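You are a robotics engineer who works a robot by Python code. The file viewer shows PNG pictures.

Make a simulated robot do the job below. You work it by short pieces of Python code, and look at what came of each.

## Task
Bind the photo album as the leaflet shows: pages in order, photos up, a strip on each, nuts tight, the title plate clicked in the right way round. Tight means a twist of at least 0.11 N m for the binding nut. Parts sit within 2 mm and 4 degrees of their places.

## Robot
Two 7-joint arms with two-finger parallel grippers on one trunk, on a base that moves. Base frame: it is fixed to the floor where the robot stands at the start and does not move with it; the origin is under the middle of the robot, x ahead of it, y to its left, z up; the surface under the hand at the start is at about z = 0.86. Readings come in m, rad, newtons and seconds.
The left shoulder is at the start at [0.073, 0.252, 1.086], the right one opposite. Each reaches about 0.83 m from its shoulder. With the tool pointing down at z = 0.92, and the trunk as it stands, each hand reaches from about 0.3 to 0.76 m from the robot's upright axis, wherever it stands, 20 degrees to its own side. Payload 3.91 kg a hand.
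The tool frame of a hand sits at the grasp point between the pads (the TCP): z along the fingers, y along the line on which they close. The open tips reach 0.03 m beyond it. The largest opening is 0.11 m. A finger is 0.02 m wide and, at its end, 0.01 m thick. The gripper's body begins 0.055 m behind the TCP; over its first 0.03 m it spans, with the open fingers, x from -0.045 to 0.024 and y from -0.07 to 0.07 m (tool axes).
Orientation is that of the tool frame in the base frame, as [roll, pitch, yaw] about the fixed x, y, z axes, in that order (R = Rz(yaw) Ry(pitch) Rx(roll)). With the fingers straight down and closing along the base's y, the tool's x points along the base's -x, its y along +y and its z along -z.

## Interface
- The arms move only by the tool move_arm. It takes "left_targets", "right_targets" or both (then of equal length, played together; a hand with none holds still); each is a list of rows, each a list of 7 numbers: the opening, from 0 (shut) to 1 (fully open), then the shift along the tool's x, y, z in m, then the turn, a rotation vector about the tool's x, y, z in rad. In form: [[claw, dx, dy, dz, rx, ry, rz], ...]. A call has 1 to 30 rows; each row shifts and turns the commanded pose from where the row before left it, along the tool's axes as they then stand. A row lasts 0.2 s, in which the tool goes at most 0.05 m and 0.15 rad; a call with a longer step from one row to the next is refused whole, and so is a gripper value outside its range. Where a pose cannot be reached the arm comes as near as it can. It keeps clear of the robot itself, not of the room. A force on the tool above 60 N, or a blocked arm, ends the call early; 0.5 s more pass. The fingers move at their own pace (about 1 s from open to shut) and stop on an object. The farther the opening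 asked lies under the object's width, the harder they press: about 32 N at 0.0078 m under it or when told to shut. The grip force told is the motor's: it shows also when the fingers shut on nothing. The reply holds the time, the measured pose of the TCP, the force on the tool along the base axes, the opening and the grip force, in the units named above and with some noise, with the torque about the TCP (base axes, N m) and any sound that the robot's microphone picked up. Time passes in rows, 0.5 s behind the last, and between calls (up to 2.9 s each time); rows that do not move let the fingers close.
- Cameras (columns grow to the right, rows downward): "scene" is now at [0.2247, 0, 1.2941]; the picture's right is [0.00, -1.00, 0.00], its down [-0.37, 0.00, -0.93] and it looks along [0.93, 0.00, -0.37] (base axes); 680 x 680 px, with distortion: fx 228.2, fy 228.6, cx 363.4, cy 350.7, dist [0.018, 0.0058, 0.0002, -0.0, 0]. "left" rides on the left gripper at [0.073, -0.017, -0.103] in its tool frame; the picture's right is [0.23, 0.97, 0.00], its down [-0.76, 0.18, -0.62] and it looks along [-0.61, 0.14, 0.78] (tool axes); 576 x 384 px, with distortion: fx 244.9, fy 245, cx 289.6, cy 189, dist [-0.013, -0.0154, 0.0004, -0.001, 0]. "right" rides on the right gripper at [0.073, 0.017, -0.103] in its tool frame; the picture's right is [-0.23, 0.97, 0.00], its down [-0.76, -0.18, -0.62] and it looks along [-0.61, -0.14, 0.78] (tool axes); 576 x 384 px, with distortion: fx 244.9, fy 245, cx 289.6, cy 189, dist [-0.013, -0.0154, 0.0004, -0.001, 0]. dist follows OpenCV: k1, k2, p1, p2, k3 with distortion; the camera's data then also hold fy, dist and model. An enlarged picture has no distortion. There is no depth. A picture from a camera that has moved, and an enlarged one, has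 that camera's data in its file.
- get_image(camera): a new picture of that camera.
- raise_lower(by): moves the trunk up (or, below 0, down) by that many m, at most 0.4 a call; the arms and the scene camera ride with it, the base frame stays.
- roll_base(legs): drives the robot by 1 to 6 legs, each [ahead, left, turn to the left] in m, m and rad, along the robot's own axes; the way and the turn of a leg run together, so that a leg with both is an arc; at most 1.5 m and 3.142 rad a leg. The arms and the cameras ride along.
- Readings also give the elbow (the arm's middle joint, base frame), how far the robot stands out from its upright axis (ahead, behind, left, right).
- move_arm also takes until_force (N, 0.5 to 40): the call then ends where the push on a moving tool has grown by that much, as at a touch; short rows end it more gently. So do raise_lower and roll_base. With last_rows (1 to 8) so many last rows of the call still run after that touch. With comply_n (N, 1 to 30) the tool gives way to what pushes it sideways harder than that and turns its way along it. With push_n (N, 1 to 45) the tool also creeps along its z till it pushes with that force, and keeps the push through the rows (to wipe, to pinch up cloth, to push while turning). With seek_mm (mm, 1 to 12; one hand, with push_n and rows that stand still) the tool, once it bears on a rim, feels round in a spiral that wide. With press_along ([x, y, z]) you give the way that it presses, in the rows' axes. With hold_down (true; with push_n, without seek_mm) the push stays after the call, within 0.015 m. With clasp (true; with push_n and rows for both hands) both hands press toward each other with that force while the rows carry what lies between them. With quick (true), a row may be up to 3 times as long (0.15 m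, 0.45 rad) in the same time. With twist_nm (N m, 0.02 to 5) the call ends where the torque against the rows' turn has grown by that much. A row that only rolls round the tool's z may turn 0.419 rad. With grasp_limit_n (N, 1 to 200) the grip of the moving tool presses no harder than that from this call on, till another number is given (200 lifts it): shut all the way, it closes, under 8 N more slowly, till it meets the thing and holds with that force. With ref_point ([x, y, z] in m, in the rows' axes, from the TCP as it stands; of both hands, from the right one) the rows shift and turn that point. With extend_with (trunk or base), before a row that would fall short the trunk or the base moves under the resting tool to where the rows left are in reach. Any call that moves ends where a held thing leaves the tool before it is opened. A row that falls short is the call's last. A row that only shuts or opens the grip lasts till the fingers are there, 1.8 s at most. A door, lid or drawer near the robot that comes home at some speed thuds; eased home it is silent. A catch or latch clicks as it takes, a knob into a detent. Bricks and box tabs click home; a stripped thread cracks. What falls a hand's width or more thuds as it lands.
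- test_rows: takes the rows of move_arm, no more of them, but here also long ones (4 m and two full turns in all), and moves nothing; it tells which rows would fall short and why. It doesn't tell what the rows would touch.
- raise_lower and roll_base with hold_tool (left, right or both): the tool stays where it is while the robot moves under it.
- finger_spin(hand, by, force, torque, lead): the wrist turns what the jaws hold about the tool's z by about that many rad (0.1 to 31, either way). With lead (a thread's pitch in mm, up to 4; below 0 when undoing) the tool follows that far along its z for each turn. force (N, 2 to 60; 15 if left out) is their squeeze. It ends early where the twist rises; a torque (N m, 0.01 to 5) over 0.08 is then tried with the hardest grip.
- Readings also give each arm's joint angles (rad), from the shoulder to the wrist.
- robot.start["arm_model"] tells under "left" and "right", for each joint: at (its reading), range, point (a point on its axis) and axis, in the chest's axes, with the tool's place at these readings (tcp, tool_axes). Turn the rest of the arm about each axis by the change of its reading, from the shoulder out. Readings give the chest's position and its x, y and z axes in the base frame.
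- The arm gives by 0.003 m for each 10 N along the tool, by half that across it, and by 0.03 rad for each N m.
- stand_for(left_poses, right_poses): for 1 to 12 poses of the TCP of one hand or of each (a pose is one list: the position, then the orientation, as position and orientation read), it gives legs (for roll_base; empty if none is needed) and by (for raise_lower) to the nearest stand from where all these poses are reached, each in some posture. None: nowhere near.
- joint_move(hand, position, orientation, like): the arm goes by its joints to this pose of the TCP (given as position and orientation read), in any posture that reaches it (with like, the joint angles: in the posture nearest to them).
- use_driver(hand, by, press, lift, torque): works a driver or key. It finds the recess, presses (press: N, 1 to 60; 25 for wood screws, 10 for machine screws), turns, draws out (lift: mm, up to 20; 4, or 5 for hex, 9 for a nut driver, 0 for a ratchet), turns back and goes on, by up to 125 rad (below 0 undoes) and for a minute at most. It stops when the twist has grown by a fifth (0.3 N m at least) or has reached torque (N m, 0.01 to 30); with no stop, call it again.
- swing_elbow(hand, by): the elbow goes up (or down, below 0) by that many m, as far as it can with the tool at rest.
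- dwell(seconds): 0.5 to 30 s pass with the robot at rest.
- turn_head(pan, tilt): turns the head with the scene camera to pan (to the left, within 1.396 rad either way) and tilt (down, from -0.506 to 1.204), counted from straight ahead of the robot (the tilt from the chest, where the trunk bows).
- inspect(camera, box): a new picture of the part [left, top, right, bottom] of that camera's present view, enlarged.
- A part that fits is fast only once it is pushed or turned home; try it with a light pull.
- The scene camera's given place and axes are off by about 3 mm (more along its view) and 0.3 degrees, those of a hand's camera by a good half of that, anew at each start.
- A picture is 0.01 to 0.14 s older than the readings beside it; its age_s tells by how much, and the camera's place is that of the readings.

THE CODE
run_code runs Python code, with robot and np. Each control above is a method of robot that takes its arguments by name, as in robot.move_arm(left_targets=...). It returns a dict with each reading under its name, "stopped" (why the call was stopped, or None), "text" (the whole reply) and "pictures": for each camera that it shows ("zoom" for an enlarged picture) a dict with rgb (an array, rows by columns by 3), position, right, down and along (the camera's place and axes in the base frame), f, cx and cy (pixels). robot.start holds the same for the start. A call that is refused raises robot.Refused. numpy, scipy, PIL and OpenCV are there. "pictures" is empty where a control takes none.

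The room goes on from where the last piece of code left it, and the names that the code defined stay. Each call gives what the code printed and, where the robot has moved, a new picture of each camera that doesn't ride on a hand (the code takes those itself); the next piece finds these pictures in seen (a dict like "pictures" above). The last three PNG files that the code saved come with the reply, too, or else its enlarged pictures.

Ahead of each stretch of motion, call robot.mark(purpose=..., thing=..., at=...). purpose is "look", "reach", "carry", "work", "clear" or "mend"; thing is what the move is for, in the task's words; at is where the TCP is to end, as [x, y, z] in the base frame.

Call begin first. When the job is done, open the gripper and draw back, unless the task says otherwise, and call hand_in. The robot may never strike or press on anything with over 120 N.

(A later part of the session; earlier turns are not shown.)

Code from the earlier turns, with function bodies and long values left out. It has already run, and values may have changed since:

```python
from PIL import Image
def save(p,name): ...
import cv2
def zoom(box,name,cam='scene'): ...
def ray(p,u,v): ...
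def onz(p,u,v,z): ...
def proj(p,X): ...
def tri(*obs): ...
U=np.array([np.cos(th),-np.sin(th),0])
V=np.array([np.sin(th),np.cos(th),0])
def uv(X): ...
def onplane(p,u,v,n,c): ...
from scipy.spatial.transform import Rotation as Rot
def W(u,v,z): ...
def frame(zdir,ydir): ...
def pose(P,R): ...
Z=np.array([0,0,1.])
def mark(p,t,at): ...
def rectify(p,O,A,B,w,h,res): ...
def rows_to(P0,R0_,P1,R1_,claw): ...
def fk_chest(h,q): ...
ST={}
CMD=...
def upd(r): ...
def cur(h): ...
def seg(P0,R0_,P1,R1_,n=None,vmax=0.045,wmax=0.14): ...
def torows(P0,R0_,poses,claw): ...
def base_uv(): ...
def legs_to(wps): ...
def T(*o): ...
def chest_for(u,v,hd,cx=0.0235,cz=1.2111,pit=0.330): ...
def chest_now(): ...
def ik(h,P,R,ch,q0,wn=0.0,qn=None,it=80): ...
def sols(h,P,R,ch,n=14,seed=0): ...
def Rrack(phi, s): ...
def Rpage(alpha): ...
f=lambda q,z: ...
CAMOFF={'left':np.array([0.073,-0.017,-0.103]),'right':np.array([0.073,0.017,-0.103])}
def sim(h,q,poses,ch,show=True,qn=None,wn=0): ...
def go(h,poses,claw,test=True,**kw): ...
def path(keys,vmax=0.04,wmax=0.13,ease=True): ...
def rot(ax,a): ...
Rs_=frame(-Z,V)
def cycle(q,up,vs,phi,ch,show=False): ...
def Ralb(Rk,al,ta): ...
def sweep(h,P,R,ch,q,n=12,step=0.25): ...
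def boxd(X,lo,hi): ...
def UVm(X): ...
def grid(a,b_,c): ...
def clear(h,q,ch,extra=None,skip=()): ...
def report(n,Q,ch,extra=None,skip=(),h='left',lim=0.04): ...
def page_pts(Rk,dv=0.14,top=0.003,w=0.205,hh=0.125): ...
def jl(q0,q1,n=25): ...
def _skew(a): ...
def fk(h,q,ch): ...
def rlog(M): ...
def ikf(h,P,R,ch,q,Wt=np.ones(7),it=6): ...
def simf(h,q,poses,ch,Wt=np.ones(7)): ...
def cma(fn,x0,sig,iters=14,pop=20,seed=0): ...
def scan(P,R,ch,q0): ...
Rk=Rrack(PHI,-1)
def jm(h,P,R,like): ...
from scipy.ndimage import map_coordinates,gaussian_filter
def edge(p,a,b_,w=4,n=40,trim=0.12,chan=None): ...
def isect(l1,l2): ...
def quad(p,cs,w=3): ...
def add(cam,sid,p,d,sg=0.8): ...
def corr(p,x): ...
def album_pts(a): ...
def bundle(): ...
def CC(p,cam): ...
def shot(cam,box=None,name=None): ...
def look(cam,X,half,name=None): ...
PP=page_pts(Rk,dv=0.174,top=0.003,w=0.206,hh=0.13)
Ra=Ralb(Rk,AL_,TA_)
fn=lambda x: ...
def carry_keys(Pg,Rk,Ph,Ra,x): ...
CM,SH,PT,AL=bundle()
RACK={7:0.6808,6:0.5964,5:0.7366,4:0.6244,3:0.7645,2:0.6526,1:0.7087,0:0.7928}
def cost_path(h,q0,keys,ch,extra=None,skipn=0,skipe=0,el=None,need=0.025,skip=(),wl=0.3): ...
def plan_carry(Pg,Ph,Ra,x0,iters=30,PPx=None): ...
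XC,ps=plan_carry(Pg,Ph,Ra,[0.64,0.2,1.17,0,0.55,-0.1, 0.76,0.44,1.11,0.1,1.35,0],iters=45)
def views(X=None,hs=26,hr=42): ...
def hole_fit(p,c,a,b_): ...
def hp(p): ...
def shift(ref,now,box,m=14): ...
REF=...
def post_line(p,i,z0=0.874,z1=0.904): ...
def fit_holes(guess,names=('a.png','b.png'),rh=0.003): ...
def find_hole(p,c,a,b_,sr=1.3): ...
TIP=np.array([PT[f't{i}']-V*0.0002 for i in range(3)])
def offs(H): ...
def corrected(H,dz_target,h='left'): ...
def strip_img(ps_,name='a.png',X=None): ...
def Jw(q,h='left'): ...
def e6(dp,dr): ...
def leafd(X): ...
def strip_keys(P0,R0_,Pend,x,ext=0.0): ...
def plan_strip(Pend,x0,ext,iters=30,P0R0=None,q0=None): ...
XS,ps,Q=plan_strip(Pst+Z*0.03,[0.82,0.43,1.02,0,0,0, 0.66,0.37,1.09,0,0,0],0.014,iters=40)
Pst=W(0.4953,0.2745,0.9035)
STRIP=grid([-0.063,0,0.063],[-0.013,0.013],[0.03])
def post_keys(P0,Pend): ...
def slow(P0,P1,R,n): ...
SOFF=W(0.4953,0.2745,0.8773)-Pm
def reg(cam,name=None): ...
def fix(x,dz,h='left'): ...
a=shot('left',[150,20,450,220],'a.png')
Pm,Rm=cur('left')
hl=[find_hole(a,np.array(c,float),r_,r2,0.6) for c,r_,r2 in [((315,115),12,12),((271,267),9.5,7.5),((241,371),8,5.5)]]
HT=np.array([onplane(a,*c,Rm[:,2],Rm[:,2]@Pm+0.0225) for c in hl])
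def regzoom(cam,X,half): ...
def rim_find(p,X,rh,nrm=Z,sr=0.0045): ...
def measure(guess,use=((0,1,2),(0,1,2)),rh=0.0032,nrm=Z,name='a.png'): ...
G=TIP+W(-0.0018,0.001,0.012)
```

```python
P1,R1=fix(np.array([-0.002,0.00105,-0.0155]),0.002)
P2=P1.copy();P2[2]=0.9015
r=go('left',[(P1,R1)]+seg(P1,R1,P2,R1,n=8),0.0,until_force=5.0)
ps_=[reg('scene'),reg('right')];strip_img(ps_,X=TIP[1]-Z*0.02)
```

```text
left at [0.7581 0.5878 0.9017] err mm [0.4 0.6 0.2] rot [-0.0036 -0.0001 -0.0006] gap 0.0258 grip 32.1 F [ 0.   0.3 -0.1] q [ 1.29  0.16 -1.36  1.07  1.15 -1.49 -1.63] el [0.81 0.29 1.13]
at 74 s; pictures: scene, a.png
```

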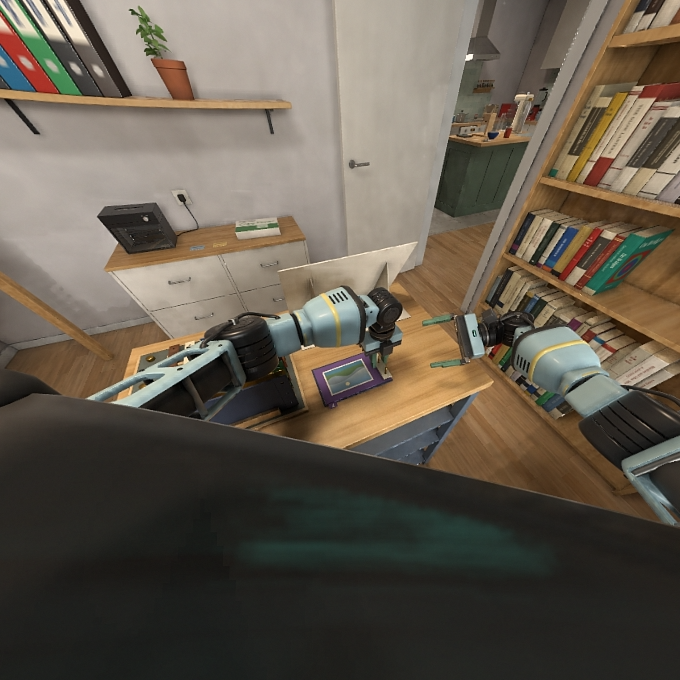

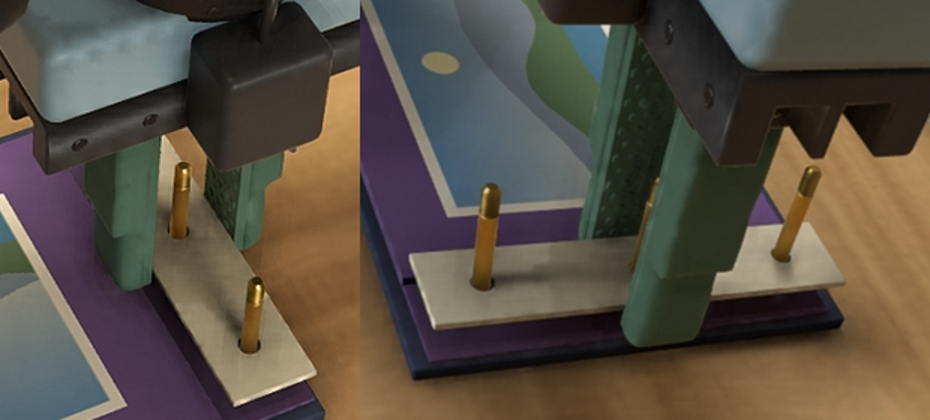

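```python
def back_keys(P0,R0_,Phov,x):
    rv=rlog(Rk@R0_.T)
    return [(P0,R0_),(P0+Z*0.055,R0_),(W(*x[0:3]),Rot.from_rotvec(0.3*rv+W(*x[3:6])).as_matrix()@R0_),(W(*x[6:9]),Rot.from_rotvec(0.8*rv+W(*x[9:12])).as_matrix()@R0_),(Phov,Rk)]
ch=chest_now();q0=np.array(ST['left_joint angles']);P0,R0_=CMD['left']
Pg=W(RACK[6],0.155,0.9905);Phov=Pg-Rk[:,2]*0.062
sk=[('hand','table'),('wrist','table'),('held','table'),('held','posts')]
FING2=grid([-0.01,0.01],[-0.02,0.02],[0.03,0.0,-0.03])
x0=[0.72,0.43,1.06,0,0,0, 0.62,0.2,1.08,0,0,0]
for wel in (0,100,400):
    fn=lambda x:cost_path('left',q0,back_keys(P0,R0_,Phov,x),ch,FING2,skipn=2,skipe=1,need=0.028,skip=sk,el=lambda e,q:wel*max(0,e[2]-1.10)**2)
    bst=cma(fn,x0,[.03,.03,.02,.2,.2,.2]*2,iters=40,pop=24);ps=path(back_keys(P0,R0_,Phov,bst[1]));Q,E=simf('left',q0,ps,ch);print(wel,round(bst[0],2),bst[1].round(2),round(E,4));report('',Q[2:],ch,FING2,lim=0.025)
    if wel==0: qhi=Q[-1]
qlo,e,pts=ik('left',Phov,Rk,ch,[0.3,0.9,0.4,1.65,1.35,-1.8,-0.95]);print(qlo,uv(pts[3]))
for zz in (1.0,1.08):
    Q,E=simf('left',q0,seg(P0,R0_,W(0.758,0.588,zz),R0_),ch);Qj=jl(Q[-1],qlo);report('jm',Qj,ch,FING2);print(np.array([uv(fk('left',q,ch)[0]) for q in Qj[::4]]).round(2).tolist())
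```

```text
0 5.95 [ 0.68  0.43  1.04  0.04 -0.07  0.16  0.62  0.19  1.08  0.01 -0.04  0.06] 0.0
 15 q [ 0.77  1.6  -0.84  1.58  2.17 -1.07 -1.19] el [ 0.86 -0.13  1.26] dq 0.12 min|j6| 1.07 {'held-rack': 0.005}
100 8.5 [ 0.72  0.47  1.02 -0.03  0.02 -0.05  0.63  0.21  1.09 -0.03  0.02 -0.01] 0.0
 15 q [ 0.81  1.6  -0.89  1.58  2.17 -1.07 -1.18] el [ 0.86 -0.13  1.26] dq 0.12 min|j6| 1.07 {'held-rack': 0.005}
400 16.12 [ 0.7   0.42  1.04 -0.03  0.1  -0.01  0.64  0.19  1.09 -0.05  0.09  0.01] 0.0001
 15 q [ 0.9   1.6  -0.96  1.58  2.16 -1.07 -1.18] el [ 0.86 -0.13  1.26] dq 0.13 min|j6| 1.07 {'held-rack': 0.005}
[ 0.312   0.8993  0.4236  1.5766  1.3968 -1.8062 -1.0284] [ 0.8686 -0.0574  1.0682]
jm 25 q [ 0.31  0.9   0.42  1.58  1.4  -1.81 -1.03] el [ 0.87 -0.06  1.07] dq 0.07 min|j6| 1.66 {'upper-rack': -0.007, 'fore-rack': -0.002, 'fore-leaf': -0.001, 'fore2-rack': 0.002, 'fore2-leaf': 0.002, 'wrist-rack': 0.028, 'wrist-leaf': 0.009, 'hand-rack': 0.0, 'hand-rhand': 0.029, 'held-rack': 0.0}
[[0.76, 0.59, 1.0], [0.74, 0.55, 0.99], [0.71, 0.49, 0.98], [0.67, 0.42, 0.98], [0.63, 0.32, 0.98], [0.61, 0.22, 1.0], [0.6, 0.12, 1.04]]
jm 25 q [ 0.31  0.9   0.42  1.58  1.4  -1.81 -1.03] el [ 0.87 -0.06  1.07] dq 0.07 min|j6| 1.79 {'upper-rack': 0.001, 'fore-rack': 0.006, 'fore-leaf': 0.016, 'fore2-rack': 0.015, 'fore2-leaf': 0.019, 'wrist-leaf': 0.013, 'hand-rack': 0.008, 'hand-leaf': 0.027, 'held-rack': 0.0}
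[[0.76, 0.59, 1.08], [0.74, 0.55, 1.06], [0.7, 0.5, 1.04], [0.66, 0.42, 1.02], [0.63, 0.32, 1.01], [0.61, 0.22, 1.01], [0.6, 0.12, 1.04]]
at 74 s; pictures: none, as the robot has not moved
```

```python
HOLE=np.array([[-0.1236,-0.002,0.1032],[-0.0974,-0.0023,0.141],[-0.0711,-0.0027,0.1788]])
Ph=TIP[1]+Z*0.026-Ra@HOLE[1]
def try_carry(Pg,qg,x0,iters=40,wl=0.3):
    ch=chest_now()
    fn=lambda x:cost_path('left',qg,carry_keys(Pg,Rk,Ph,Ra,x),ch,PP,skipn=4,el=lambda e,q:200*max(0,abs(e[0]-1.02)-0.07)**2,wl=wl)
    bst=cma(fn,x0,[.025,.04,.02,.15,.2,.15]*2,iters=iters,pop=24);ps=path(carry_keys(Pg,Rk,Ph,Ra,bst[1]));Q,E=simf('left',qg,ps,ch)
    print(round(bst[0],2),bst[1].round(2),round(E,4),Q[:,3].max().round(2));report('',Q[4:],ch,PP,lim=0.024);return bst[1]
qg=simf('left',qhi,seg(Phov,Rk,Pg,Rk),ch)[0][-1]
_=try_carry(Pg,qg,XC,60)
_=try_carry(Pg,qg,[0.6,0.15,1.16,0,1.0,-0.2,0.72,0.36,1.075,0,1.6,0],60)
qg=simf('left',qlo,seg(Phov,Rk,Pg,Rk),ch)[0][-1]
_=try_carry(Pg,qg,XC,40)
```

```text
7.81 [ 0.58  0.22  1.15 -0.03  0.33 -0.11  0.78  0.44  1.09  0.07  1.5  -0.44] 0.0001 2.45
 16 q [ 0.37  0.66 -1.13  2.18 -0.94 -1.24 -0.23] el [0.91 0.02 0.99] dq 0.25 min|j6| 0.93 {'fore2-rack': 0.02, 'hand-rack': 0.012, 'held-rack': 0.015, 'held-posts': 0.021}
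8.67 [ 0.56  0.15  1.12 -0.03  0.42 -0.03  0.76  0.41  1.07 -0.29  1.4  -0.7 ] 0.0002 2.45
 19 q [ 0.41  0.67 -1.18  2.18 -0.93 -1.27 -0.21] el [0.9  0.02 0.99] dq 0.25 min|j6| 0.71 {'fore2-rack': 0.018, 'hand-rack': 0.011, 'held-rack': 0.013, 'held-posts': 0.021}
6.71 [ 0.64  0.23  1.18  0.08  0.37 -0.01  0.79  0.45  1.05  0.11  0.92  0.06] 0.0001 2.45
 17 q [ 0.17  0.55 -0.9   2.18 -0.98 -1.07 -0.36] el [0.96 0.02 0.96] dq 0.26 min|j6| 1.07 {'fore2-rack': 0.022, 'held-rack': 0.02, 'held-posts': 0.021}
at 74 s; pictures: none, as the robot has not moved
```

```python
def to_page(n,zt=0.9905,vg=0.155,openw=0.32):
    global Pg
    Pg=W(RACK[n],vg,zt);Phov=Pg-Rk[:,2]*0.062;P0,R0_=CMD['left']
    mark('clear','the strip',P0+Z*0.05)
    keys=back_keys(P0,R0_,Phov,[0.72,0.45,1.05,0,0,0, RACK[n]+0.01,0.19,1.085,0,0,0]);keys[1]=(np.array([P0[0],P0[1],0.962]),R0_)
    ps=path(keys);Q,E=simf('left',np.array(ST['left_joint angles']),ps,chest_now());report('plan',Q[2:-2],chest_now(),FING2,lim=0.02)
    go('left',[(P0,R0_)]*2+ps[:2],openw)
    mark('reach',f'page {n}' if n else 'the front cover',Pg)
    return go('left',ps[2:],[openw]*3+[0.145]*(len(ps)-5))
def to_page(n,zt=0.9905,vg=0.155,openw=0.32):
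    global Pg
    Pg=W(RACK[n],vg,zt);Phov=Pg-Rk[:,2]*0.062;P0,R0_=CMD['left']
    keys=back_keys(P0,R0_,Phov,[0.72,0.45,1.05,0,0,0, RACK[n]+0.01,0.19,1.085,0,0,0]);keys[1]=(np.array([P0[0],P0[1],max(0.955,P0[2]+0.03)]),R0_)
    ps=path(keys);Q,E=simf('left',np.array(ST['left_joint angles']),ps,chest_now());report('plan',Q[2:-2],chest_now(),FING2,lim=0.02)
    mark('clear','the strip',P0)
    go('left',[(P0,R0_)],openw)
    mark('reach',f'page {n}' if n else 'the front cover',Pg)
    return go('left',ps,[openw]*4+[0.145]*(len(ps)-4))
r=to_page(6)
a=shot('left',[200,40,380,220]);b=reg('right')
Image.fromarray(np.hstack([a['rgb'],b['rgb']]).astype(np.uint8)).save('a.png')
```

```text
plan 13 q [ 0.9   1.51 -0.79  1.61  2.   -1.25 -1.14] el [ 0.85 -0.12  1.24] dq 0.13 min|j6| 1.25 {}
left at [0.7582 0.5878 0.9016] err mm [0.5 0.6 0.1] rot [-0.0036 -0.0001 -0.0006] gap 0.0348 grip 0.0 F [-0.7 -0.6  0. ] q [ 1.29  0.16 -1.36  1.07  1.15 -1.49 -1.63] el [0.81 0.29 1.13]
left at [0.599  0.1199 1.0447] err mm [2.6 0.5 3.4] rot [-0.0019  0.0038  0.004 ] gap 0.0161 grip 0.0 F [-0.1 -0.7  0.5] q [ 0.76  1.62 -0.83  1.6   2.17 -1.06 -1.18] el [ 0.86 -0.13  1.26]
registration weak right [(array([-0.0577, -0.1081]), 0.7777871489524841), (array([ 0.9029, -0.966 ]), 0.6796166896820068)]
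at 78 s; pictures: scene, a.png
```

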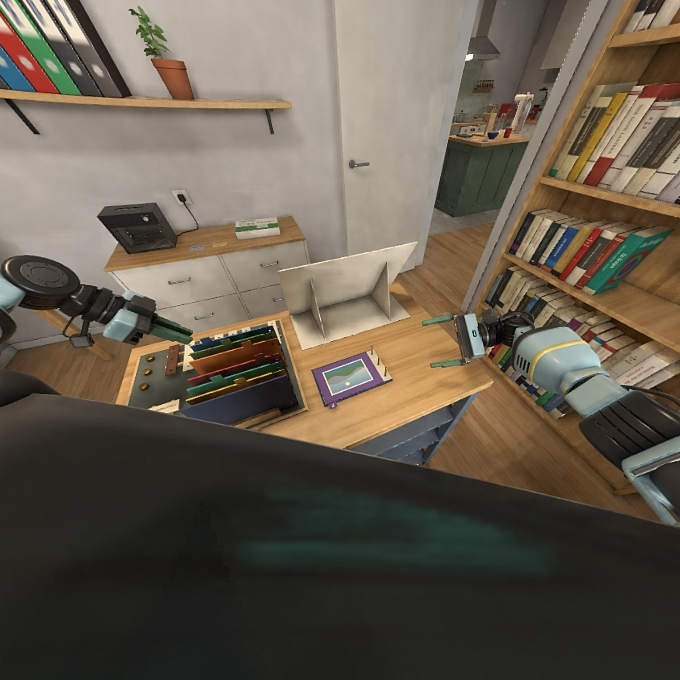

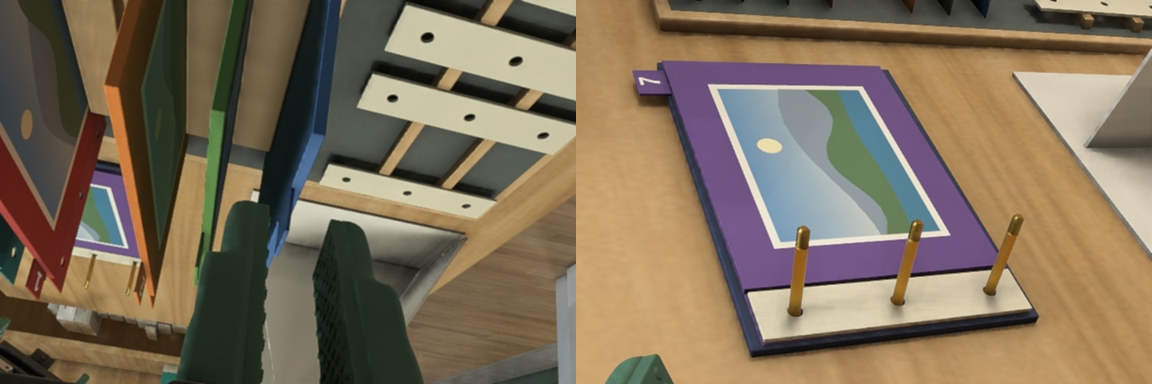

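```python
for cam,sid in (('right','r7'),('scene','s7')):
    now=corr(shot(cam,REF[cam]['box']),SH[sid])
    print(cam,[(np.median(post_line(now,i,0.882,0.904)[:,1]).round(2),np.median(post_line(REF[cam]['p'],i,0.882,0.904)[:,1]).round(2)) for i in range(3)])
for k,q in dict(c2=(111,111),c4=(215,124),c6=(319,135)).items(): print(k,uv(onplane(a,*q,V,0.1235)))
Image.new('RGB',(8,8)).save('a.png')
```

```text
right [(np.float64(-0.8), np.float64(-0.07)), (np.float64(-0.82), np.float64(-0.06)), (np.float64(-1.01), np.float64(-0.02))]
scene [(np.float64(-0.39), np.float64(-0.19)), (np.float64(-0.67), np.float64(-0.18)), (np.float64(-0.95), np.float64(-0.37))]
c2 [0.6496 0.1235 1.0009]
c4 [0.6232 0.1235 0.9976]
c6 [0.5948 0.1235 0.9935]
at 78 s; pictures: a.png
```

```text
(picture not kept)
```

```python
SID={'right':'r7','scene':'s7'}
def now_(cam,name=None): return corr(shot(cam,REF[cam]['box'],name),SH[SID[cam]])
STATIC={'scene':[((60,20,230,110),W(0.597,0.478,0.862)),((330,16,450,50),W(0.6,0.6,0.862))],'right':[((420,55,490,110),W(0.597,0.386,0.862)),((62,15,130,48),W(0.817,0.35,0.865))]}
for cam in REF:
    n_=now_(cam)
    for b_,X in STATIC[cam]:
        s,c=shift(REF[cam]['p'],n_,b_);print(cam,s.round(2),round(c,2),'pose says',(proj(n_,X)-proj(REF[cam]['p'],X)).round(2))
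a=shot('left',[200,40,380,220],'a.png')
```

```text
scene [ 0.33 -0.19] 0.99 pose says [ 0.37 -0.29]
scene [-0.25  0.01] 0.99 pose says [ 0.31 -0.27]
right [ 1.56 -0.27] 0.98 pose says [1.21 2.22]
right [ 0.86 -0.17] 0.99 pose says [1.7  2.67]
at 78 s; pictures: a.png
```

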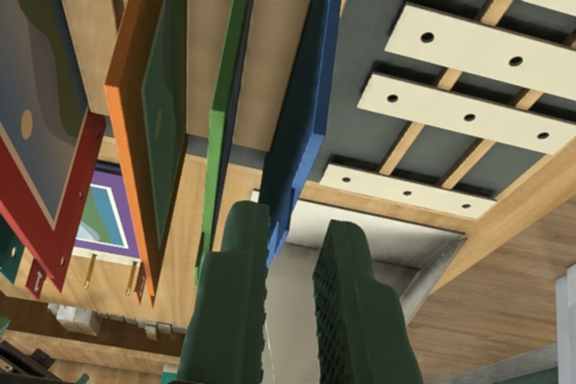

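```python
REF0={c:dict(REF[c]) for c in REF}
def post_off(p,X0,z0,z1):
    im=np.asarray(p['rgb']).astype(float);out=[]
    for z in np.linspace(z0,z1,12):
        X=np.array([X0[0],X0[1],z]);c=proj(p,X);d=proj(p,X+Z*0.002)-c;d/=np.linalg.norm(d);nn=np.array([-d[1],d[0]])
        rp=0.0024*p['f']/((X-p['position'])@p['along']);s=np.arange(-2.2*rp,2.2*rp,0.25);Xs=c+s[:,None]*nn
        pr=np.log(np.stack([map_coordinates(im[...,k],[Xs[:,1],Xs[:,0]],order=1) for k in range(3)],1)+20)
        g_=np.abs(np.gradient(pr[:,2]))+0.3*np.linalg.norm(np.gradient(pr,axis=0),axis=1);out.append((s/rp,np.sqrt(g_)))
    sg=np.linspace(-2.1,2.1,169);G=np.mean([np.interp(sg,*o) for o in out],0)
    cs=np.linspace(-0.9,0.9,181);best=max((np.interp(c_-w_,sg,G)+np.interp(c_+w_,sg,G),c_) for w_ in(0.95,1.0,1.05,1.1) for c_ in cs)[1]
    e=[]
    for sgn in(-1,1):
        m=np.abs(sg-(best+sgn*1.02))<0.3;ww=np.maximum(G[m]**2-0.5*(G[m]**2).max(),0);e.append(ww@sg[m]/ww.sum())
    X=np.array([X0[0],X0[1],(z0+z1)/2]);c=proj(p,X);d=proj(p,X+Z*0.002)-c;d/=np.linalg.norm(d)
    return c+np.array([-d[1],d[0]])*np.mean(e)*0.0024*p['f']/((X-p['position'])@p['along'])
def reref(zs=0.885):
    global TIP
    A=[];b_=[]
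    for cam in REF0:
        n_=shot(cam,REF0[cam]['box']);rf=REF0[cam]['p'];S=[shift(rf,n_,bx) for bx,X in STATIC[cam]];good=[s for s,c in S if c>0.85]
        if good:
            d=np.mean(good,0);q=dict(rf);q['rgb']=n_['rgb'];q['cx']=rf['cx']+d[0];q['cy']=rf['cy']+d[1]
        else: q=corr(n_,SH[SID[cam]]);print('static patches hidden',cam)
        REF[cam]=dict(REF0[cam],p=q)
        for i in range(3):
            c=post_off(q,TIP[i],max(zs,0.885),0.9055);o,d=ray(q,*c);n=np.cross(d,Z);n/=np.linalg.norm(n);nu=uv(n)
            A.append([nu[0],nu[1],nu[1]*0.046*(1-i)]);b_.append(n@(o-TIP[i]))
    A=np.array(A);b_=np.array(b_);x=np.linalg.lstsq(A,b_,rcond=None)[0]
    TIP=np.array([TIP[i]+W(x[0],x[1]+x[2]*0.046*(1-i),0) for i in range(3)])
    print('posts moved mm',(x[:2]*1000).round(2),'yaw',round(x[2],4),'res',((A@x-b_)*1000).round(2),'now',uv(TIP[1]).round(4),round(uv(TIP[0]-TIP[2])[1]/0.092,4))
def regzoom(cam,X,half):
    w_=reg(cam);z_=look(cam,X,half);q=dict(z_)
    for k in('position','right','down','along'):q[k]=w_[k]
    if 'shift' in w_:
        c0=REF0[cam]['p'];s=z_['f']/w_['f'];q['cx']=z_['cx']+(w_['cx']-c0['cx'])*s;q['cy']=z_['cy']+(w_['cy']-c0['cy'])*s
    return q
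reref();reref()
def grip_page():
    ps=seg(*CMD['left'],Pg,Rk,n=3)
    return go('left',ps+[ps[-1]],[0.145]*3+[0.0])
r=grip_page()
Image.new('RGB',(8,8)).save('a.png')
```

```text
posts moved mm [ 0.24 -0.6 ] yaw 0.0049 res [-0.09  0.01  0.15  0.2   0.02 -0.23] now [0.7576 0.5876 0.9072] 0.0058
posts moved mm [ 0.01 -0.01] yaw 0.0001 res [-0.09  0.02  0.15  0.19  0.03 -0.23] now [0.7576 0.5876 0.9072] 0.0059
left at [0.5984 0.1578 0.9927] err mm [2.  2.8 2.2] rot [-0.0019  0.0038  0.004 ] gap 0.0032 grip 31.9 F [-0.9  0.  -0.5] q [ 0.73  1.49 -0.85  1.58  2.05 -0.98 -1.12] el [ 0.85 -0.12  1.23]
at 80 s; pictures: scene, a.png
```

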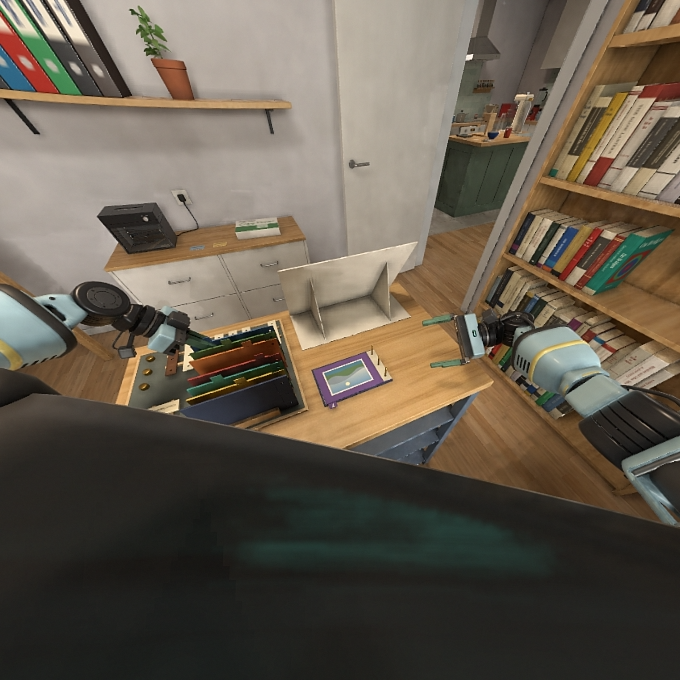

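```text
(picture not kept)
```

```python
print(ST['right_position'],ST['right_orientation'],ST['right_joint angles'],ST['chest position'],ST['chest axes'][0])
p=robot.get_image(camera='left')['pictures']['left'];P,R=cur('left')
print('camera-based TCP minus reading',uv(p['position']-R@CAMOFF['left']-P)*1000, uv(rlog(fk('left',ST['left_joint angles'],chest_now())[1]@R.T)),uv(fk('left',ST['left_joint angles'],chest_now())[0]-P)*1000)
CMD['left']=cur('left');Pg=CMD['left'][0]
def carry_keys(Pg,Rk_,Ph,Ra,x):
    return [(Pg,Rk_),(Pg+Z*0.135,Rk_),(W(*x[0:3]),Rot.from_rotvec(W(*x[3:6])).as_matrix()@Rk),(W(*x[6:9]),Rot.from_rotvec(W(*x[9:12])).as_matrix()@Rk),(Ph,Ra)]
HOLE_RACK=np.array([W(0.6806,0.1543,0.9913)+Rk@h_ for h_ in HOLE]);HOLE_RACK=HOLE_RACK-U*0.6806;print([uv(h_) for h_ in HOLE_RACK])
def plan_page(n,al=9,ta=2,x0=None,iters=45,hov=0.012,dv=0,dz=0):
    global Ra,HT_,XC
    Pg,Rg=CMD['left']
    HT_=np.array([Rg.T@(h_+U*RACK[n]+V*dv+Z*dz-Pg) for h_ in HOLE_RACK]);HT_[:,1]=HOLE[:,1]
    yaw=uv(TIP[0]-TIP[2])[1]/0.092;Rn=rot(Z,yaw)@Ralb(Rk,np.radians(al),np.radians(ta))
    dl=Rn@(HT_[0]-HT_[2]);Ra=rot(Z,yaw-np.arctan2(dl@V,dl@U))@Rn
    Pend=TIP[1]+Z*hov-Ra@HT_[1];Ph=Pend+Z*0.014;ch=chest_now();qg=np.array(ST['left_joint angles'])
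    fn=lambda x:cost_path('left',qg,carry_keys(Pg,Rg,Ph,Ra,x),ch,PP,skipn=4,el=lambda e,q:200*max(0,abs(e[0]-1.02)-0.08)**2,skip=[('held','posts')],need=0.028)
    bst=min((cma(fn,x_,[.025,.04,.02,.15,.2,.15]*2,iters=iters,pop=24,seed=k) for k,x_ in enumerate([XC if x0 is None else x0,[0.58,0.22,1.16,0,0.35,-0.1,0.78,0.44,1.09,0.07,1.5,-0.4]])),key=lambda t_:t_[0]);XC=bst[1]
    ps=path(carry_keys(Pg,Rg,Ph,Ra,XC))+seg(Ph,Ra,Pend,Ra,n=2);Q,E=simf('left',qg,ps,ch)
    print(round(bst[0],2),XC.round(2),round(E,4),Q[:,3].max().round(2));report('',Q[4:],ch,PP,lim=0.025,skip=[('held','posts')]);return ps,Q
ps,Q=plan_page(6)
for q,(P,R) in list(zip(Q,ps))[3::2]:
    X=UVm(P+PP@R.T);print(uv(P).round(3),q.round(2),uv(fk('left',q,chest_now())[2][3]).round(2),X.min(0).round(2))
```

```text
[0.9931, 0.4787, 0.9778] [2.13, -1.049, -1.188] [1.185, 0.34, -1.105, 0.693, -0.764, 1.421, -2.204] [1.2748, -0.0193, 1.2605] [-0.6295, 0.7648, -0.1372]
camera-based TCP minus reading [-1.3527  2.0343 -0.6583] [-0.0015  0.0001  0.0009] [-0.9017 -1.6925  0.014 ]
[array([0.002 , 0.3147, 0.9777]), array([0.0023, 0.315 , 0.9317]), array([0.0027, 0.3151, 0.8856])]
7.91 [ 0.58  0.23  1.16  0.06  0.21 -0.14  0.79  0.44  1.08  0.07  1.52 -0.53] 0.0001 2.45
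 19 q [ 0.3   0.61 -1.07  2.13 -0.99 -1.19 -0.23] el [0.93 0.02 0.98] dq 0.24 min|j6| 0.94 {'fore2-rack': 0.023, 'hand-rack': 0.011, 'held-rack': 0.02}
[0.598 0.158 1.131] [ 0.92  1.55 -0.68  1.65  2.03 -1.27 -0.93] [ 0.85 -0.13  1.26] [0.6  0.13 1.  ]
[0.579 0.222 1.159] [ 1.03  1.36 -0.62  1.64  1.85 -1.3  -0.95] [ 0.82 -0.09  1.22] [0.55 0.19 1.03]
[0.592 0.277 1.157] [ 1.01  1.33 -0.64  1.82  1.65 -1.12 -0.92] [ 0.82 -0.08  1.21] [0.53 0.25 1.04]
[0.63  0.331 1.148] [ 0.98  1.29 -0.69  2.04  1.33 -0.97 -0.78] [ 0.81 -0.07  1.2 ] [0.54 0.3  1.04]
[0.681 0.379 1.134] [ 0.94  1.2  -0.75  2.25  0.88 -0.94 -0.59] [ 0.8  -0.06  1.18] [0.57 0.35 1.04]
[0.734 0.417 1.115] [ 0.85  1.07 -0.84  2.4   0.41 -1.02 -0.52] [ 0.8  -0.03  1.13] [0.61 0.39 1.04]
[0.777 0.438 1.091] [ 0.73  0.96 -0.95  2.45 -0.02 -1.03 -0.56] [ 0.82 -0.01  1.09] [0.65 0.41 1.03]
[0.802 0.44  1.053] [ 0.54  0.83 -1.01  2.42 -0.45 -1.1  -0.52] [0.85 0.   1.04] [0.67 0.41 1.  ]
[0.817 0.435 0.977] [ 0.33  0.65 -1.06  2.22 -0.89 -1.19 -0.33] [0.91 0.02 0.98] [0.69 0.4  0.94]
[0.819 0.433 0.955] [ 0.3   0.61 -1.07  2.15 -0.97 -1.19 -0.25] [0.92 0.02 0.98] [0.69 0.4  0.92]
at 80 s; pictures: none, as the robot has not moved
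```

```python
def page_hover(n,ps):
    mark('carry',f'page {n}' if n else 'the front cover',ps[-1][0])
    r=go('left',ps,0.0);P,R=cur('left');return page_meas()
def page_meas(G=None):
    P,R=cur('left');G=np.array([P+R@h_ for h_ in HT_]) if G is None else G
    nrm=R[:,1]*np.sign(R[2,1]);x,zf=measure(G,rh=0.003,nrm=nrm);return x,zf
x,zf=page_hover(6,ps)
```

```text
left at [0.8179 0.4318 0.9472] err mm [-1.1 -1.4 -0.9] rot [-0.0006 -0.0036 -0.0036] gap 0.0032 grip 32.0 F [ 0.   0.2 -1.2] q [ 0.33  0.64 -1.1   2.14 -0.97 -1.21 -0.21] el [0.92 0.02 0.98]
du,dv mm [-0.84 -2.  ] yaw -0.0021 z over tips [11.1  2.2] [12.9 10.8  8.8 13.5 11.6  8.9] res [-0.09  0.03  0.13  0.16  0.05 -0.22]
at 85 s; pictures: scene, a.png
```

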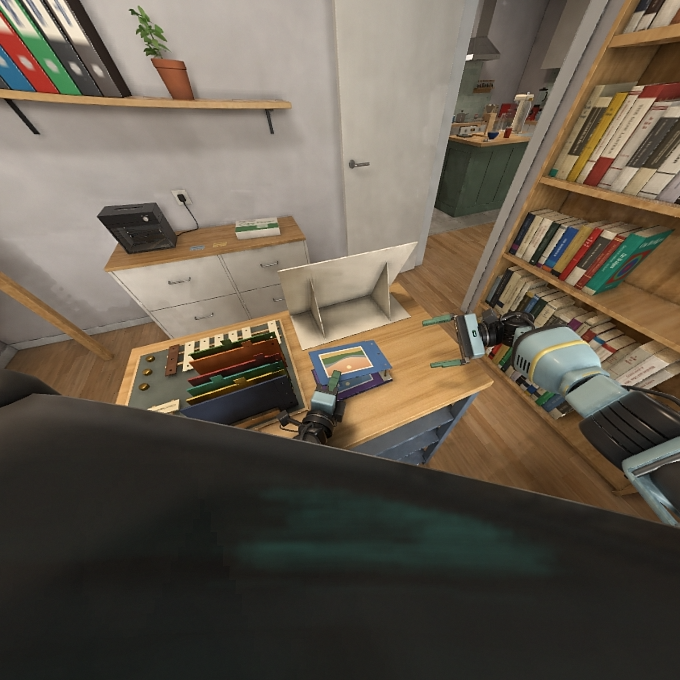

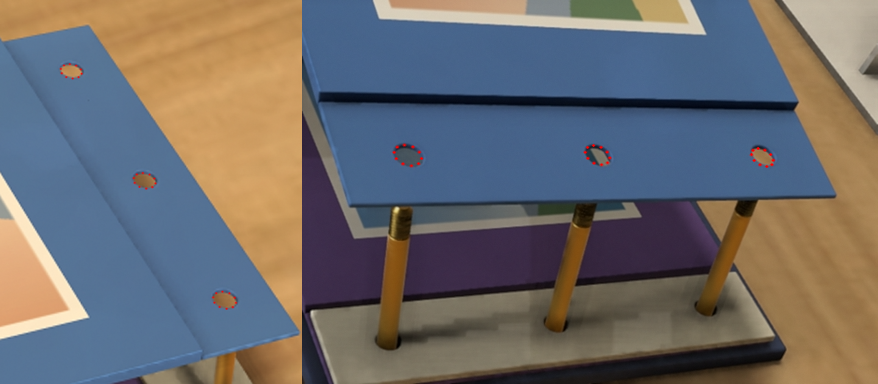

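```python
P1,R1=fix(x,0.0045)
r=go('left',seg(*CMD['left'],P1,R1,n=1),0.0)
x,zf=page_meas(TIP+Z*np.array([[.0088],[.0066],[.0044]]))
```

```text
left at [0.8176 0.4319 0.9427] err mm [-2.5 -3.4 -0.9] rot [-0.0017 -0.0052 -0.0055] gap 0.0032 grip 31.9 F [ 0.2 -1.   0.3] q [ 0.32  0.63 -1.11  2.12 -0.98 -1.2  -0.2 ] el [0.92 0.02 0.98]
du,dv mm [-0.1   0.07] yaw -0.0018 z over tips [6.6 2.2] [8.3 6.4 4.3 9.1 7.  4.4] res [-0.08  0.01  0.13  0.19 -0.01 -0.19]
at 85 s; pictures: scene, a.png
```

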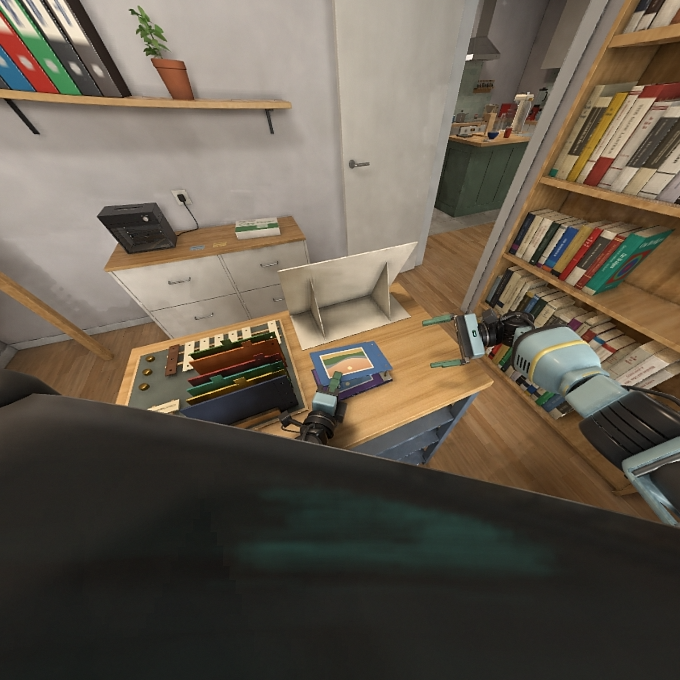

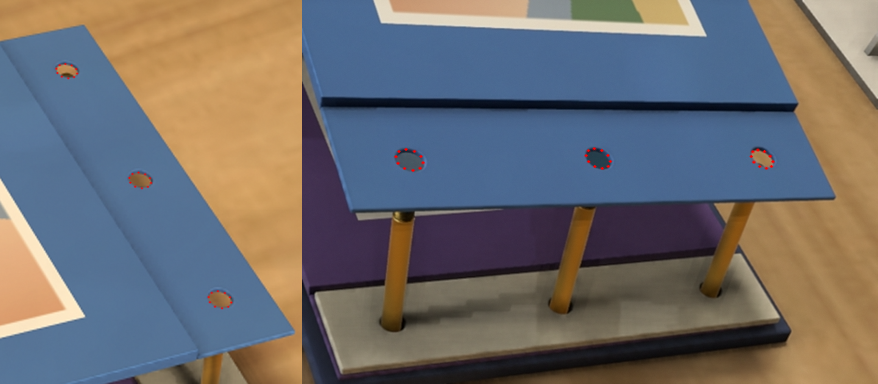

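```python
def thread(x,drop,first=0.001,F=4.0):
    P1,R1=fix(x,first);P2=P1-Z*(drop-first)
    r=go('left',[(P1,R1)]+seg(P1,R1,P2,R1,n=max(2,int(np.ceil(drop/0.005)))),0.0,until_force=F)
    ps_=[reg('scene'),reg('right')];strip_img(ps_,X=TIP[1]-Z*0.012);return r
r=thread(x,0.025)
```

```text
left at [0.8191 0.4317 0.92  ] err mm [-1.4 -3.7  1.4] rot [-0.0006 -0.0036 -0.0075] gap 0.0032 grip 32.3 F [-1.1 -0.  -0.7] q [ 0.3   0.62 -1.12  2.05 -1.04 -1.17 -0.13] el [0.92 0.02 0.98]
at 87 s; pictures: scene, a.png
```

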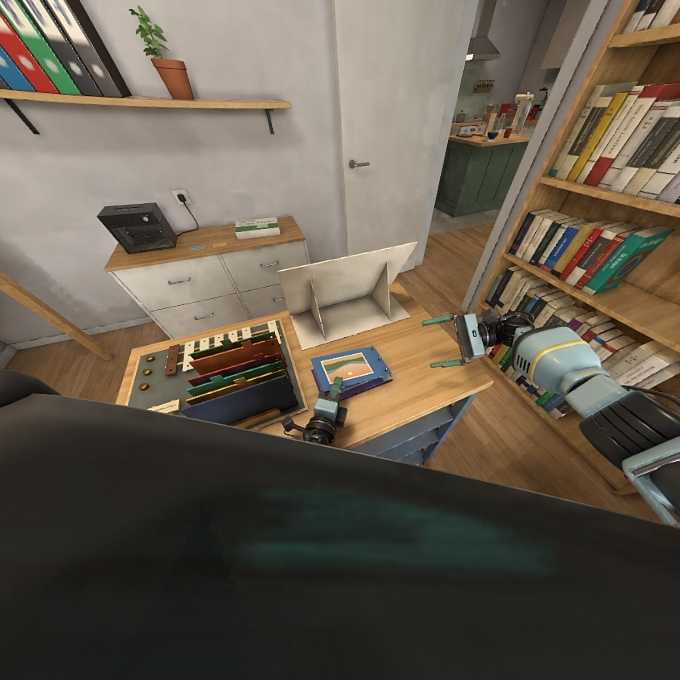

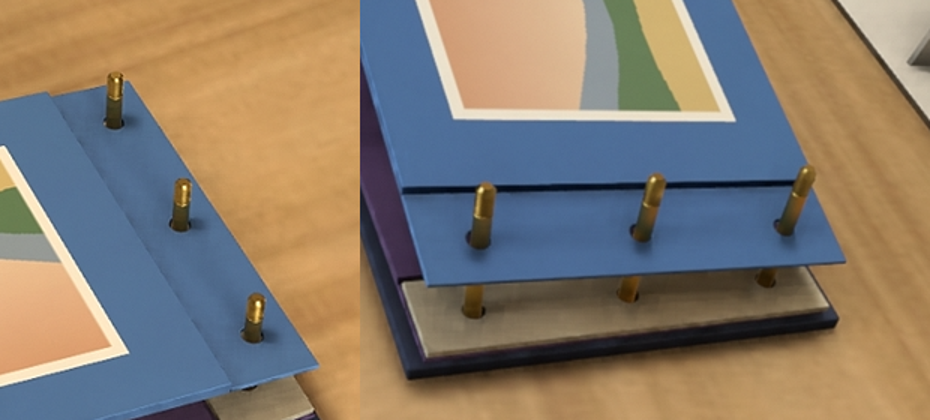

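```python
def sync(g=0.6,h='left'):
    P,R=CMD[h];Pm,Rm=cur(h);CMD[h]=(P+g*(Pm-P),Rot.from_rotvec(g*rlog(Rm@R.T)).as_matrix()@R)
def release_to_strip(n,stack,vs,us=0.4953,out=0.074,ztcp=None,iters=25,what=None):
    global Pst,XS
    sync();P,R=CMD['left'];zt=P[2] if ztcp is None else ztcp
    gap=float(np.clip(2*(zt-0.0155-stack-0.004),0.009,0.064));cl=gap/0.11
    bk=-R[:,2].copy();bk[2]=0;bk/=np.linalg.norm(bk);Pb=P+bk*out;print('gap',round(gap,4))
    nr=1+int(gap>0.025)+int(gap>0.045);rel=[(P,R)]*nr+seg(P,R,Pb,R,n=4)
    Pst=W(us,vs,0.9045);ch=chest_now();q1=simf('left',np.array(ST['left_joint angles']),rel,ch)[0][-1]
    XS,ps,Q=plan_strip(Pst+Z*0.026,XS,0,iters=iters,P0R0=(Pb+Z*0.012,R),q0=q1)
    mark('clear',f'page {n}' if n else 'the front cover',Pb)
    go('left',rel,[cl*(i+1)/nr for i in range(nr)]+[cl]*4)
    mark('reach',what or f'a strip for page {n}',Pst)
    ps=[(Pb+Z*0.012,R)]+ps
    r=go('left',ps,[max(cl,0.29)]*2+[0.29]*(len(ps)-2))
    return strip_meas(vs,us)
def strip_meas(vs,us=0.4953,z=0.879):
    a=shot('left',[150,20,450,220]);P,R=cur('left');im=np.ascontiguousarray(np.asarray(a['rgb']).astype(np.uint8)).copy();X=[]
    for i in range(3):
        c,ring,sc=rim_find(a,W(us+0.046*(1-i),vs,z),0.0031,sr=0.007);X.append(uv(onz(a,*c,z)))
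        for w_ in ring[::4]: cv2.circle(im,tuple(int(round(t_*16)) for t_ in c+w_),14,(255,0,0),-1,cv2.LINE_AA,4)
    X=np.array(X);print('strip holes',X.round(4).tolist(),'tool',uv(P).round(4))
    b=reg('right');Image.fromarray(np.hstack([im,b['rgb']]).astype(np.uint8)).save('a.png');return X
SX=release_to_strip(6,0.869,0.2315)
```

```text
gap 0.0619
7.29 [ 0.806  0.416  1.024  0.019 -0.02   0.094  0.661  0.339  1.086  0.014  0.277  0.023]
0.0003 2.45 21 q [ 1.16  0.76 -0.96  0.83  1.14 -1.46 -2.56] el [0.76 0.09 1.14] dq 0.25 min|j6| 1.28 {'fore2-rack': 0.022, 'hand-rack': 0.025, 'held-table': 0.011}
left at [0.878  0.3916 0.9193] err mm [-2.9  0.  -0.2] rot [-0.0011 -0.0044  0.0013] gap 0.0613 grip 0.1 F [0.3 0.1 0.4] q [ 0.17  0.66 -1.19  2.17 -1.19 -1.27 -0.13] el [ 0.95 -0.01  0.98]
left at [0.495  0.2317 0.929 ] err mm [-0.3  0.2 -1.5] rot [0.0016 0.001  0.0019] gap 0.0317 grip 0.0 F [-0.6 -0.1  0.3] q [ 1.18  0.79 -0.93  0.9   1.14 -1.53 -2.53] el [0.76 0.08 1.14]
strip holes [[0.5411, 0.2311, 0.879], [0.4949, 0.231, 0.879], [0.4488, 0.231, 0.879]] tool [0.495  0.2317 0.929 ]
at 94 s; pictures: scene, a.png
```

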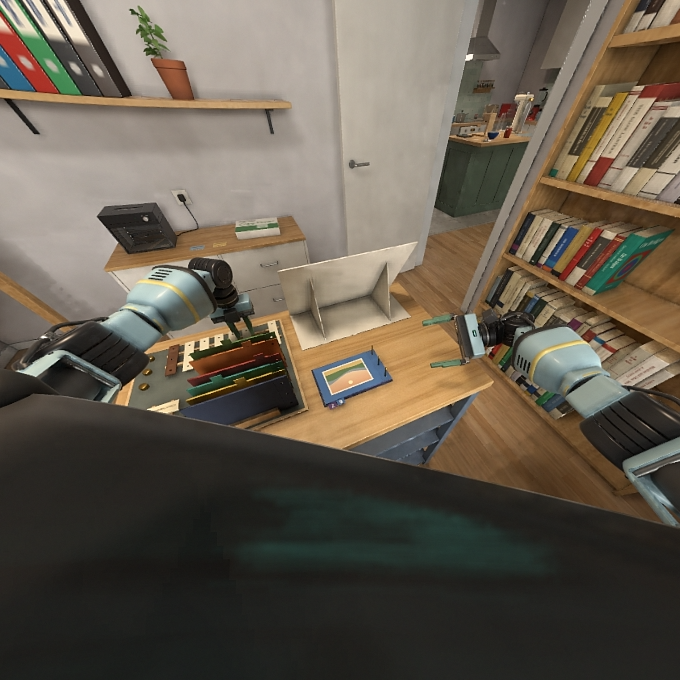

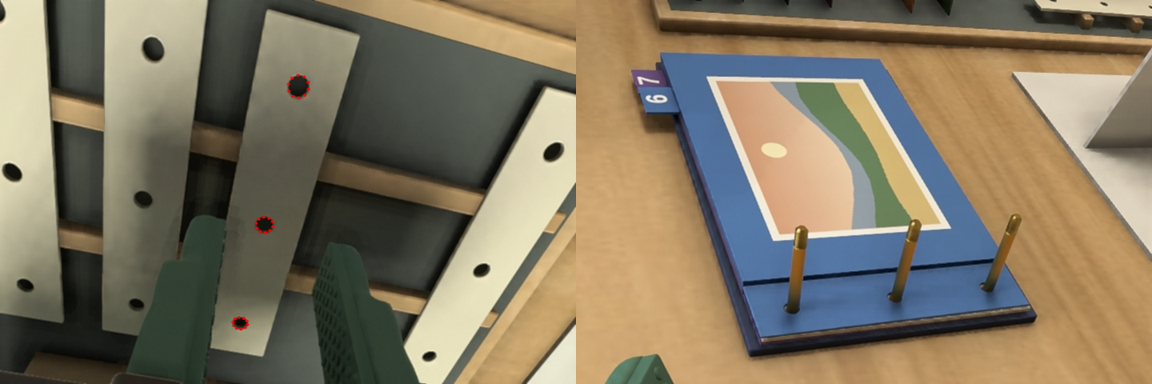

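```python
def take_strip(n,SX,stack,zg=0.9045,what=None,ztop=0.879):
    global SOFF
    reref(stack+0.004)
    Pm,Rm=cur('left');P,R=CMD['left'];d=W(SX[1][0],SX[1][1],zg)-Pm
    ps=seg(P,R,P+d-Z*d[2]*0.5,R,n=1)+seg(P+d-Z*d[2]*0.5,R,P+d,R,n=2)
    r=go('left',ps+[ps[-1]],[0.29]*3+[0.0])
    a=shot('left',[150,20,450,220]);Pm,Rm=cur('left');cs=[rim_find(a,Pm+U*0.046*(1-i)-Z*(zg-ztop),0.0031,sr=0.006)[0] for i in range(3)]
    ds=np.arange(0.018,0.034,0.0002);L_=[np.linalg.norm(onplane(a,*cs[0],Rm[:,2],Rm[:,2]@Pm+dd)-onplane(a,*cs[2],Rm[:,2],Rm[:,2]@Pm+dd)) for dd in ds];dd=ds[np.argmin(np.abs(np.array(L_)-0.092))]
    HS=np.array([Rm.T@(onplane(a,*c,Rm[:,2],Rm[:,2]@Pm+dd)-Pm) for c in cs]);print('in hand mm',(HS*1000).round(1).tolist());return HS
SB=np.zeros(3)  # learnt miss at the posts
def carry_strip(n,HS,hov=0.0125,what=None):
    sync(0.4);P0,R0_=CMD['left'];yaw=uv(TIP[0]-TIP[2])[1]/0.092;dl=Rs_@(HS[0]-HS[2]);Re=rot(Z,yaw-np.arctan2(dl@V,dl@U)-SB[2])@Rs_
    Pend=TIP[1]+Z*hov-Re@HS[1]-W(SB[0],SB[1],0);k=post_keys(P0,Pend);k=[(P0,R0_),(k[1][0],R0_)]+[(p_,Re) for p_,_ in k[2:]]
    ps=path(k)+seg(Pend+Z*0.012,Re,Pend,Re,n=2);Q,E=simf('left',np.array(ST['left_joint angles']),ps,chest_now());report('plan',Q[2:-3],chest_now(),STRIP,lim=0.018)
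    mark('carry',what or f'the strip for page {n}',Pend);go('left',ps,0.0)
    return measure(TIP+Z*hov,((0,1),(0,2)),0.0031)
HS=take_strip(6,SX,0.8735)
x,zf=carry_strip(6,HS)
```

```text
posts moved mm [ 0.48 -0.4 ] yaw 0.0001 res [-0.08 -0.    0.14  0.17  0.02 -0.21] now [0.7581 0.5872 0.9072] 0.0059
left at [0.4947 0.2303 0.9034] err mm [-0.6 -0.6 -2.6] rot [ 0.0016 -0.001   0.0019] gap 0.0258 grip 32.4 F [ 0.2 -0.1 -1.1] q [ 1.15  0.76 -0.93  0.84  1.13 -1.48 -2.56] el [0.76 0.08 1.14]
in hand mm [[-45.6, 0.1, 24.0], [0.5, 0.1, 24.0], [46.4, 0.1, 24.0]]
plan 14 q [ 1.26  0.18 -1.11  1.22  1.02 -1.73 -1.63] el [0.8  0.28 1.12] dq 0.17 min|j6| 1.69 {'held-rack': 0.012}
left at [0.7592 0.5861 0.9437] err mm [ 0.7 -1.   0. ] rot [ 0.0016 -0.001  -0.004 ] gap 0.0258 grip 31.8 F [ 0.6 -0.3 -0.1] q [ 1.32  0.18 -1.29  1.16  1.14 -1.59 -1.61] el [0.8  0.28 1.14]
du,dv mm [ 0.32 -0.28] yaw -0.011 z over tips [11.3 -0.2] [11.  10.8 11.5 11.9] res [-0.1   0.13  0.1  -0.1 ]
at 100 s; pictures: scene, a.png
```

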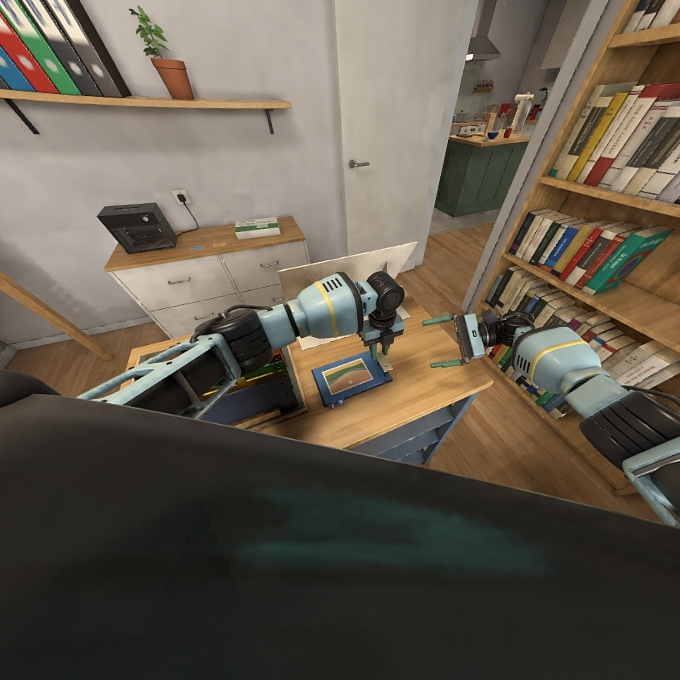

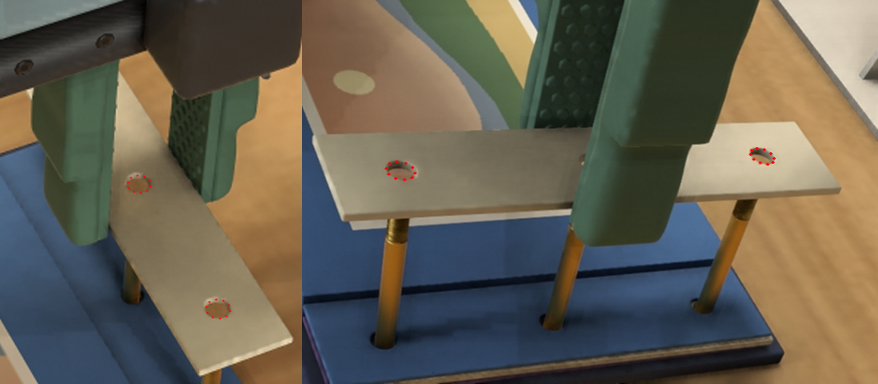

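```python
def posts_each(zs):
    global TIP
    old=TIP.copy();new=[]
    for i in range(3):
        A=[];b_=[]
        for cam in REF:
            q=REF[cam]['p'];c=post_off(q,TIP[i],max(zs,0.885),0.9055);o,d=ray(q,*c);n=np.cross(d,Z);n/=np.linalg.norm(n);A.append(uv(n)[:2]);b_.append(n@(o-TIP[i]))
        x_=np.linalg.solve(np.array(A),b_);new.append(TIP[i]+W(x_[0],x_[1],0))
    TIP=np.array(new);print('posts moved mm',[(uv(d)[:2]*1000).round(2).tolist() for d in TIP-old],'now',uv(TIP[1]).round(4),'yaw',round(uv(TIP[0]-TIP[2])[1]/0.092,4),'span',round(np.linalg.norm(TIP[0]-TIP[2]),4))
def reref(zs=0.885):
    for cam in REF0:
        n_=shot(cam,REF0[cam]['box']);rf=REF0[cam]['p'];S=[shift(rf,n_,bx) for bx,X in STATIC[cam]];good=[s for s,c in S if c>0.85]
        if good:
            d=np.mean(good,0);q=dict(rf);q['rgb']=n_['rgb'];q['cx']=rf['cx']+d[0];q['cy']=rf['cy']+d[1]
        else: q=corr(n_,SH[SID[cam]]);print('static patches hidden',cam)
        REF[cam]=dict(REF0[cam],p=q)
    posts_each(zs)
posts_each(0.885)
x,zf=measure(TIP+Z*0.0115,((0,1),(0,2)),0.0031)
def strip_drop(zf,HS,stack,clr=0.002):
    tip_now=TIP[1][2]+zf[0]+0.001-(0.03-HS[1][2]);return tip_now-(stack+clr)
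d_=strip_drop(zf,HS,0.8735);print(d_)
r=thread(x,d_,first=0.002,F=5.0)
```

```text
posts moved mm [[0.17, -0.0], [0.02, -0.01], [-0.28, -0.01]] now [0.7581 0.5872 0.9072] yaw 0.006 span 0.0923
du,dv mm [ 0.3  -0.41] yaw -0.0073 z over tips [11.3 -0. ] [11.1 10.9 11.5 11.5] res [ 0.01 -0.01 -0.    0.  ]
0.037916164194788826
left at [0.7575 0.5861 0.9071] err mm [-0.7 -1.5  1.4] rot [ 0.0026  0.001  -0.0043] gap 0.0258 grip 31.8 F [0.3 0.5 0.9] q [ 1.27  0.17 -1.31  1.1   1.1  -1.52 -1.63] el [0.81 0.28 1.12]
at 102 s; pictures: scene, a.png
```

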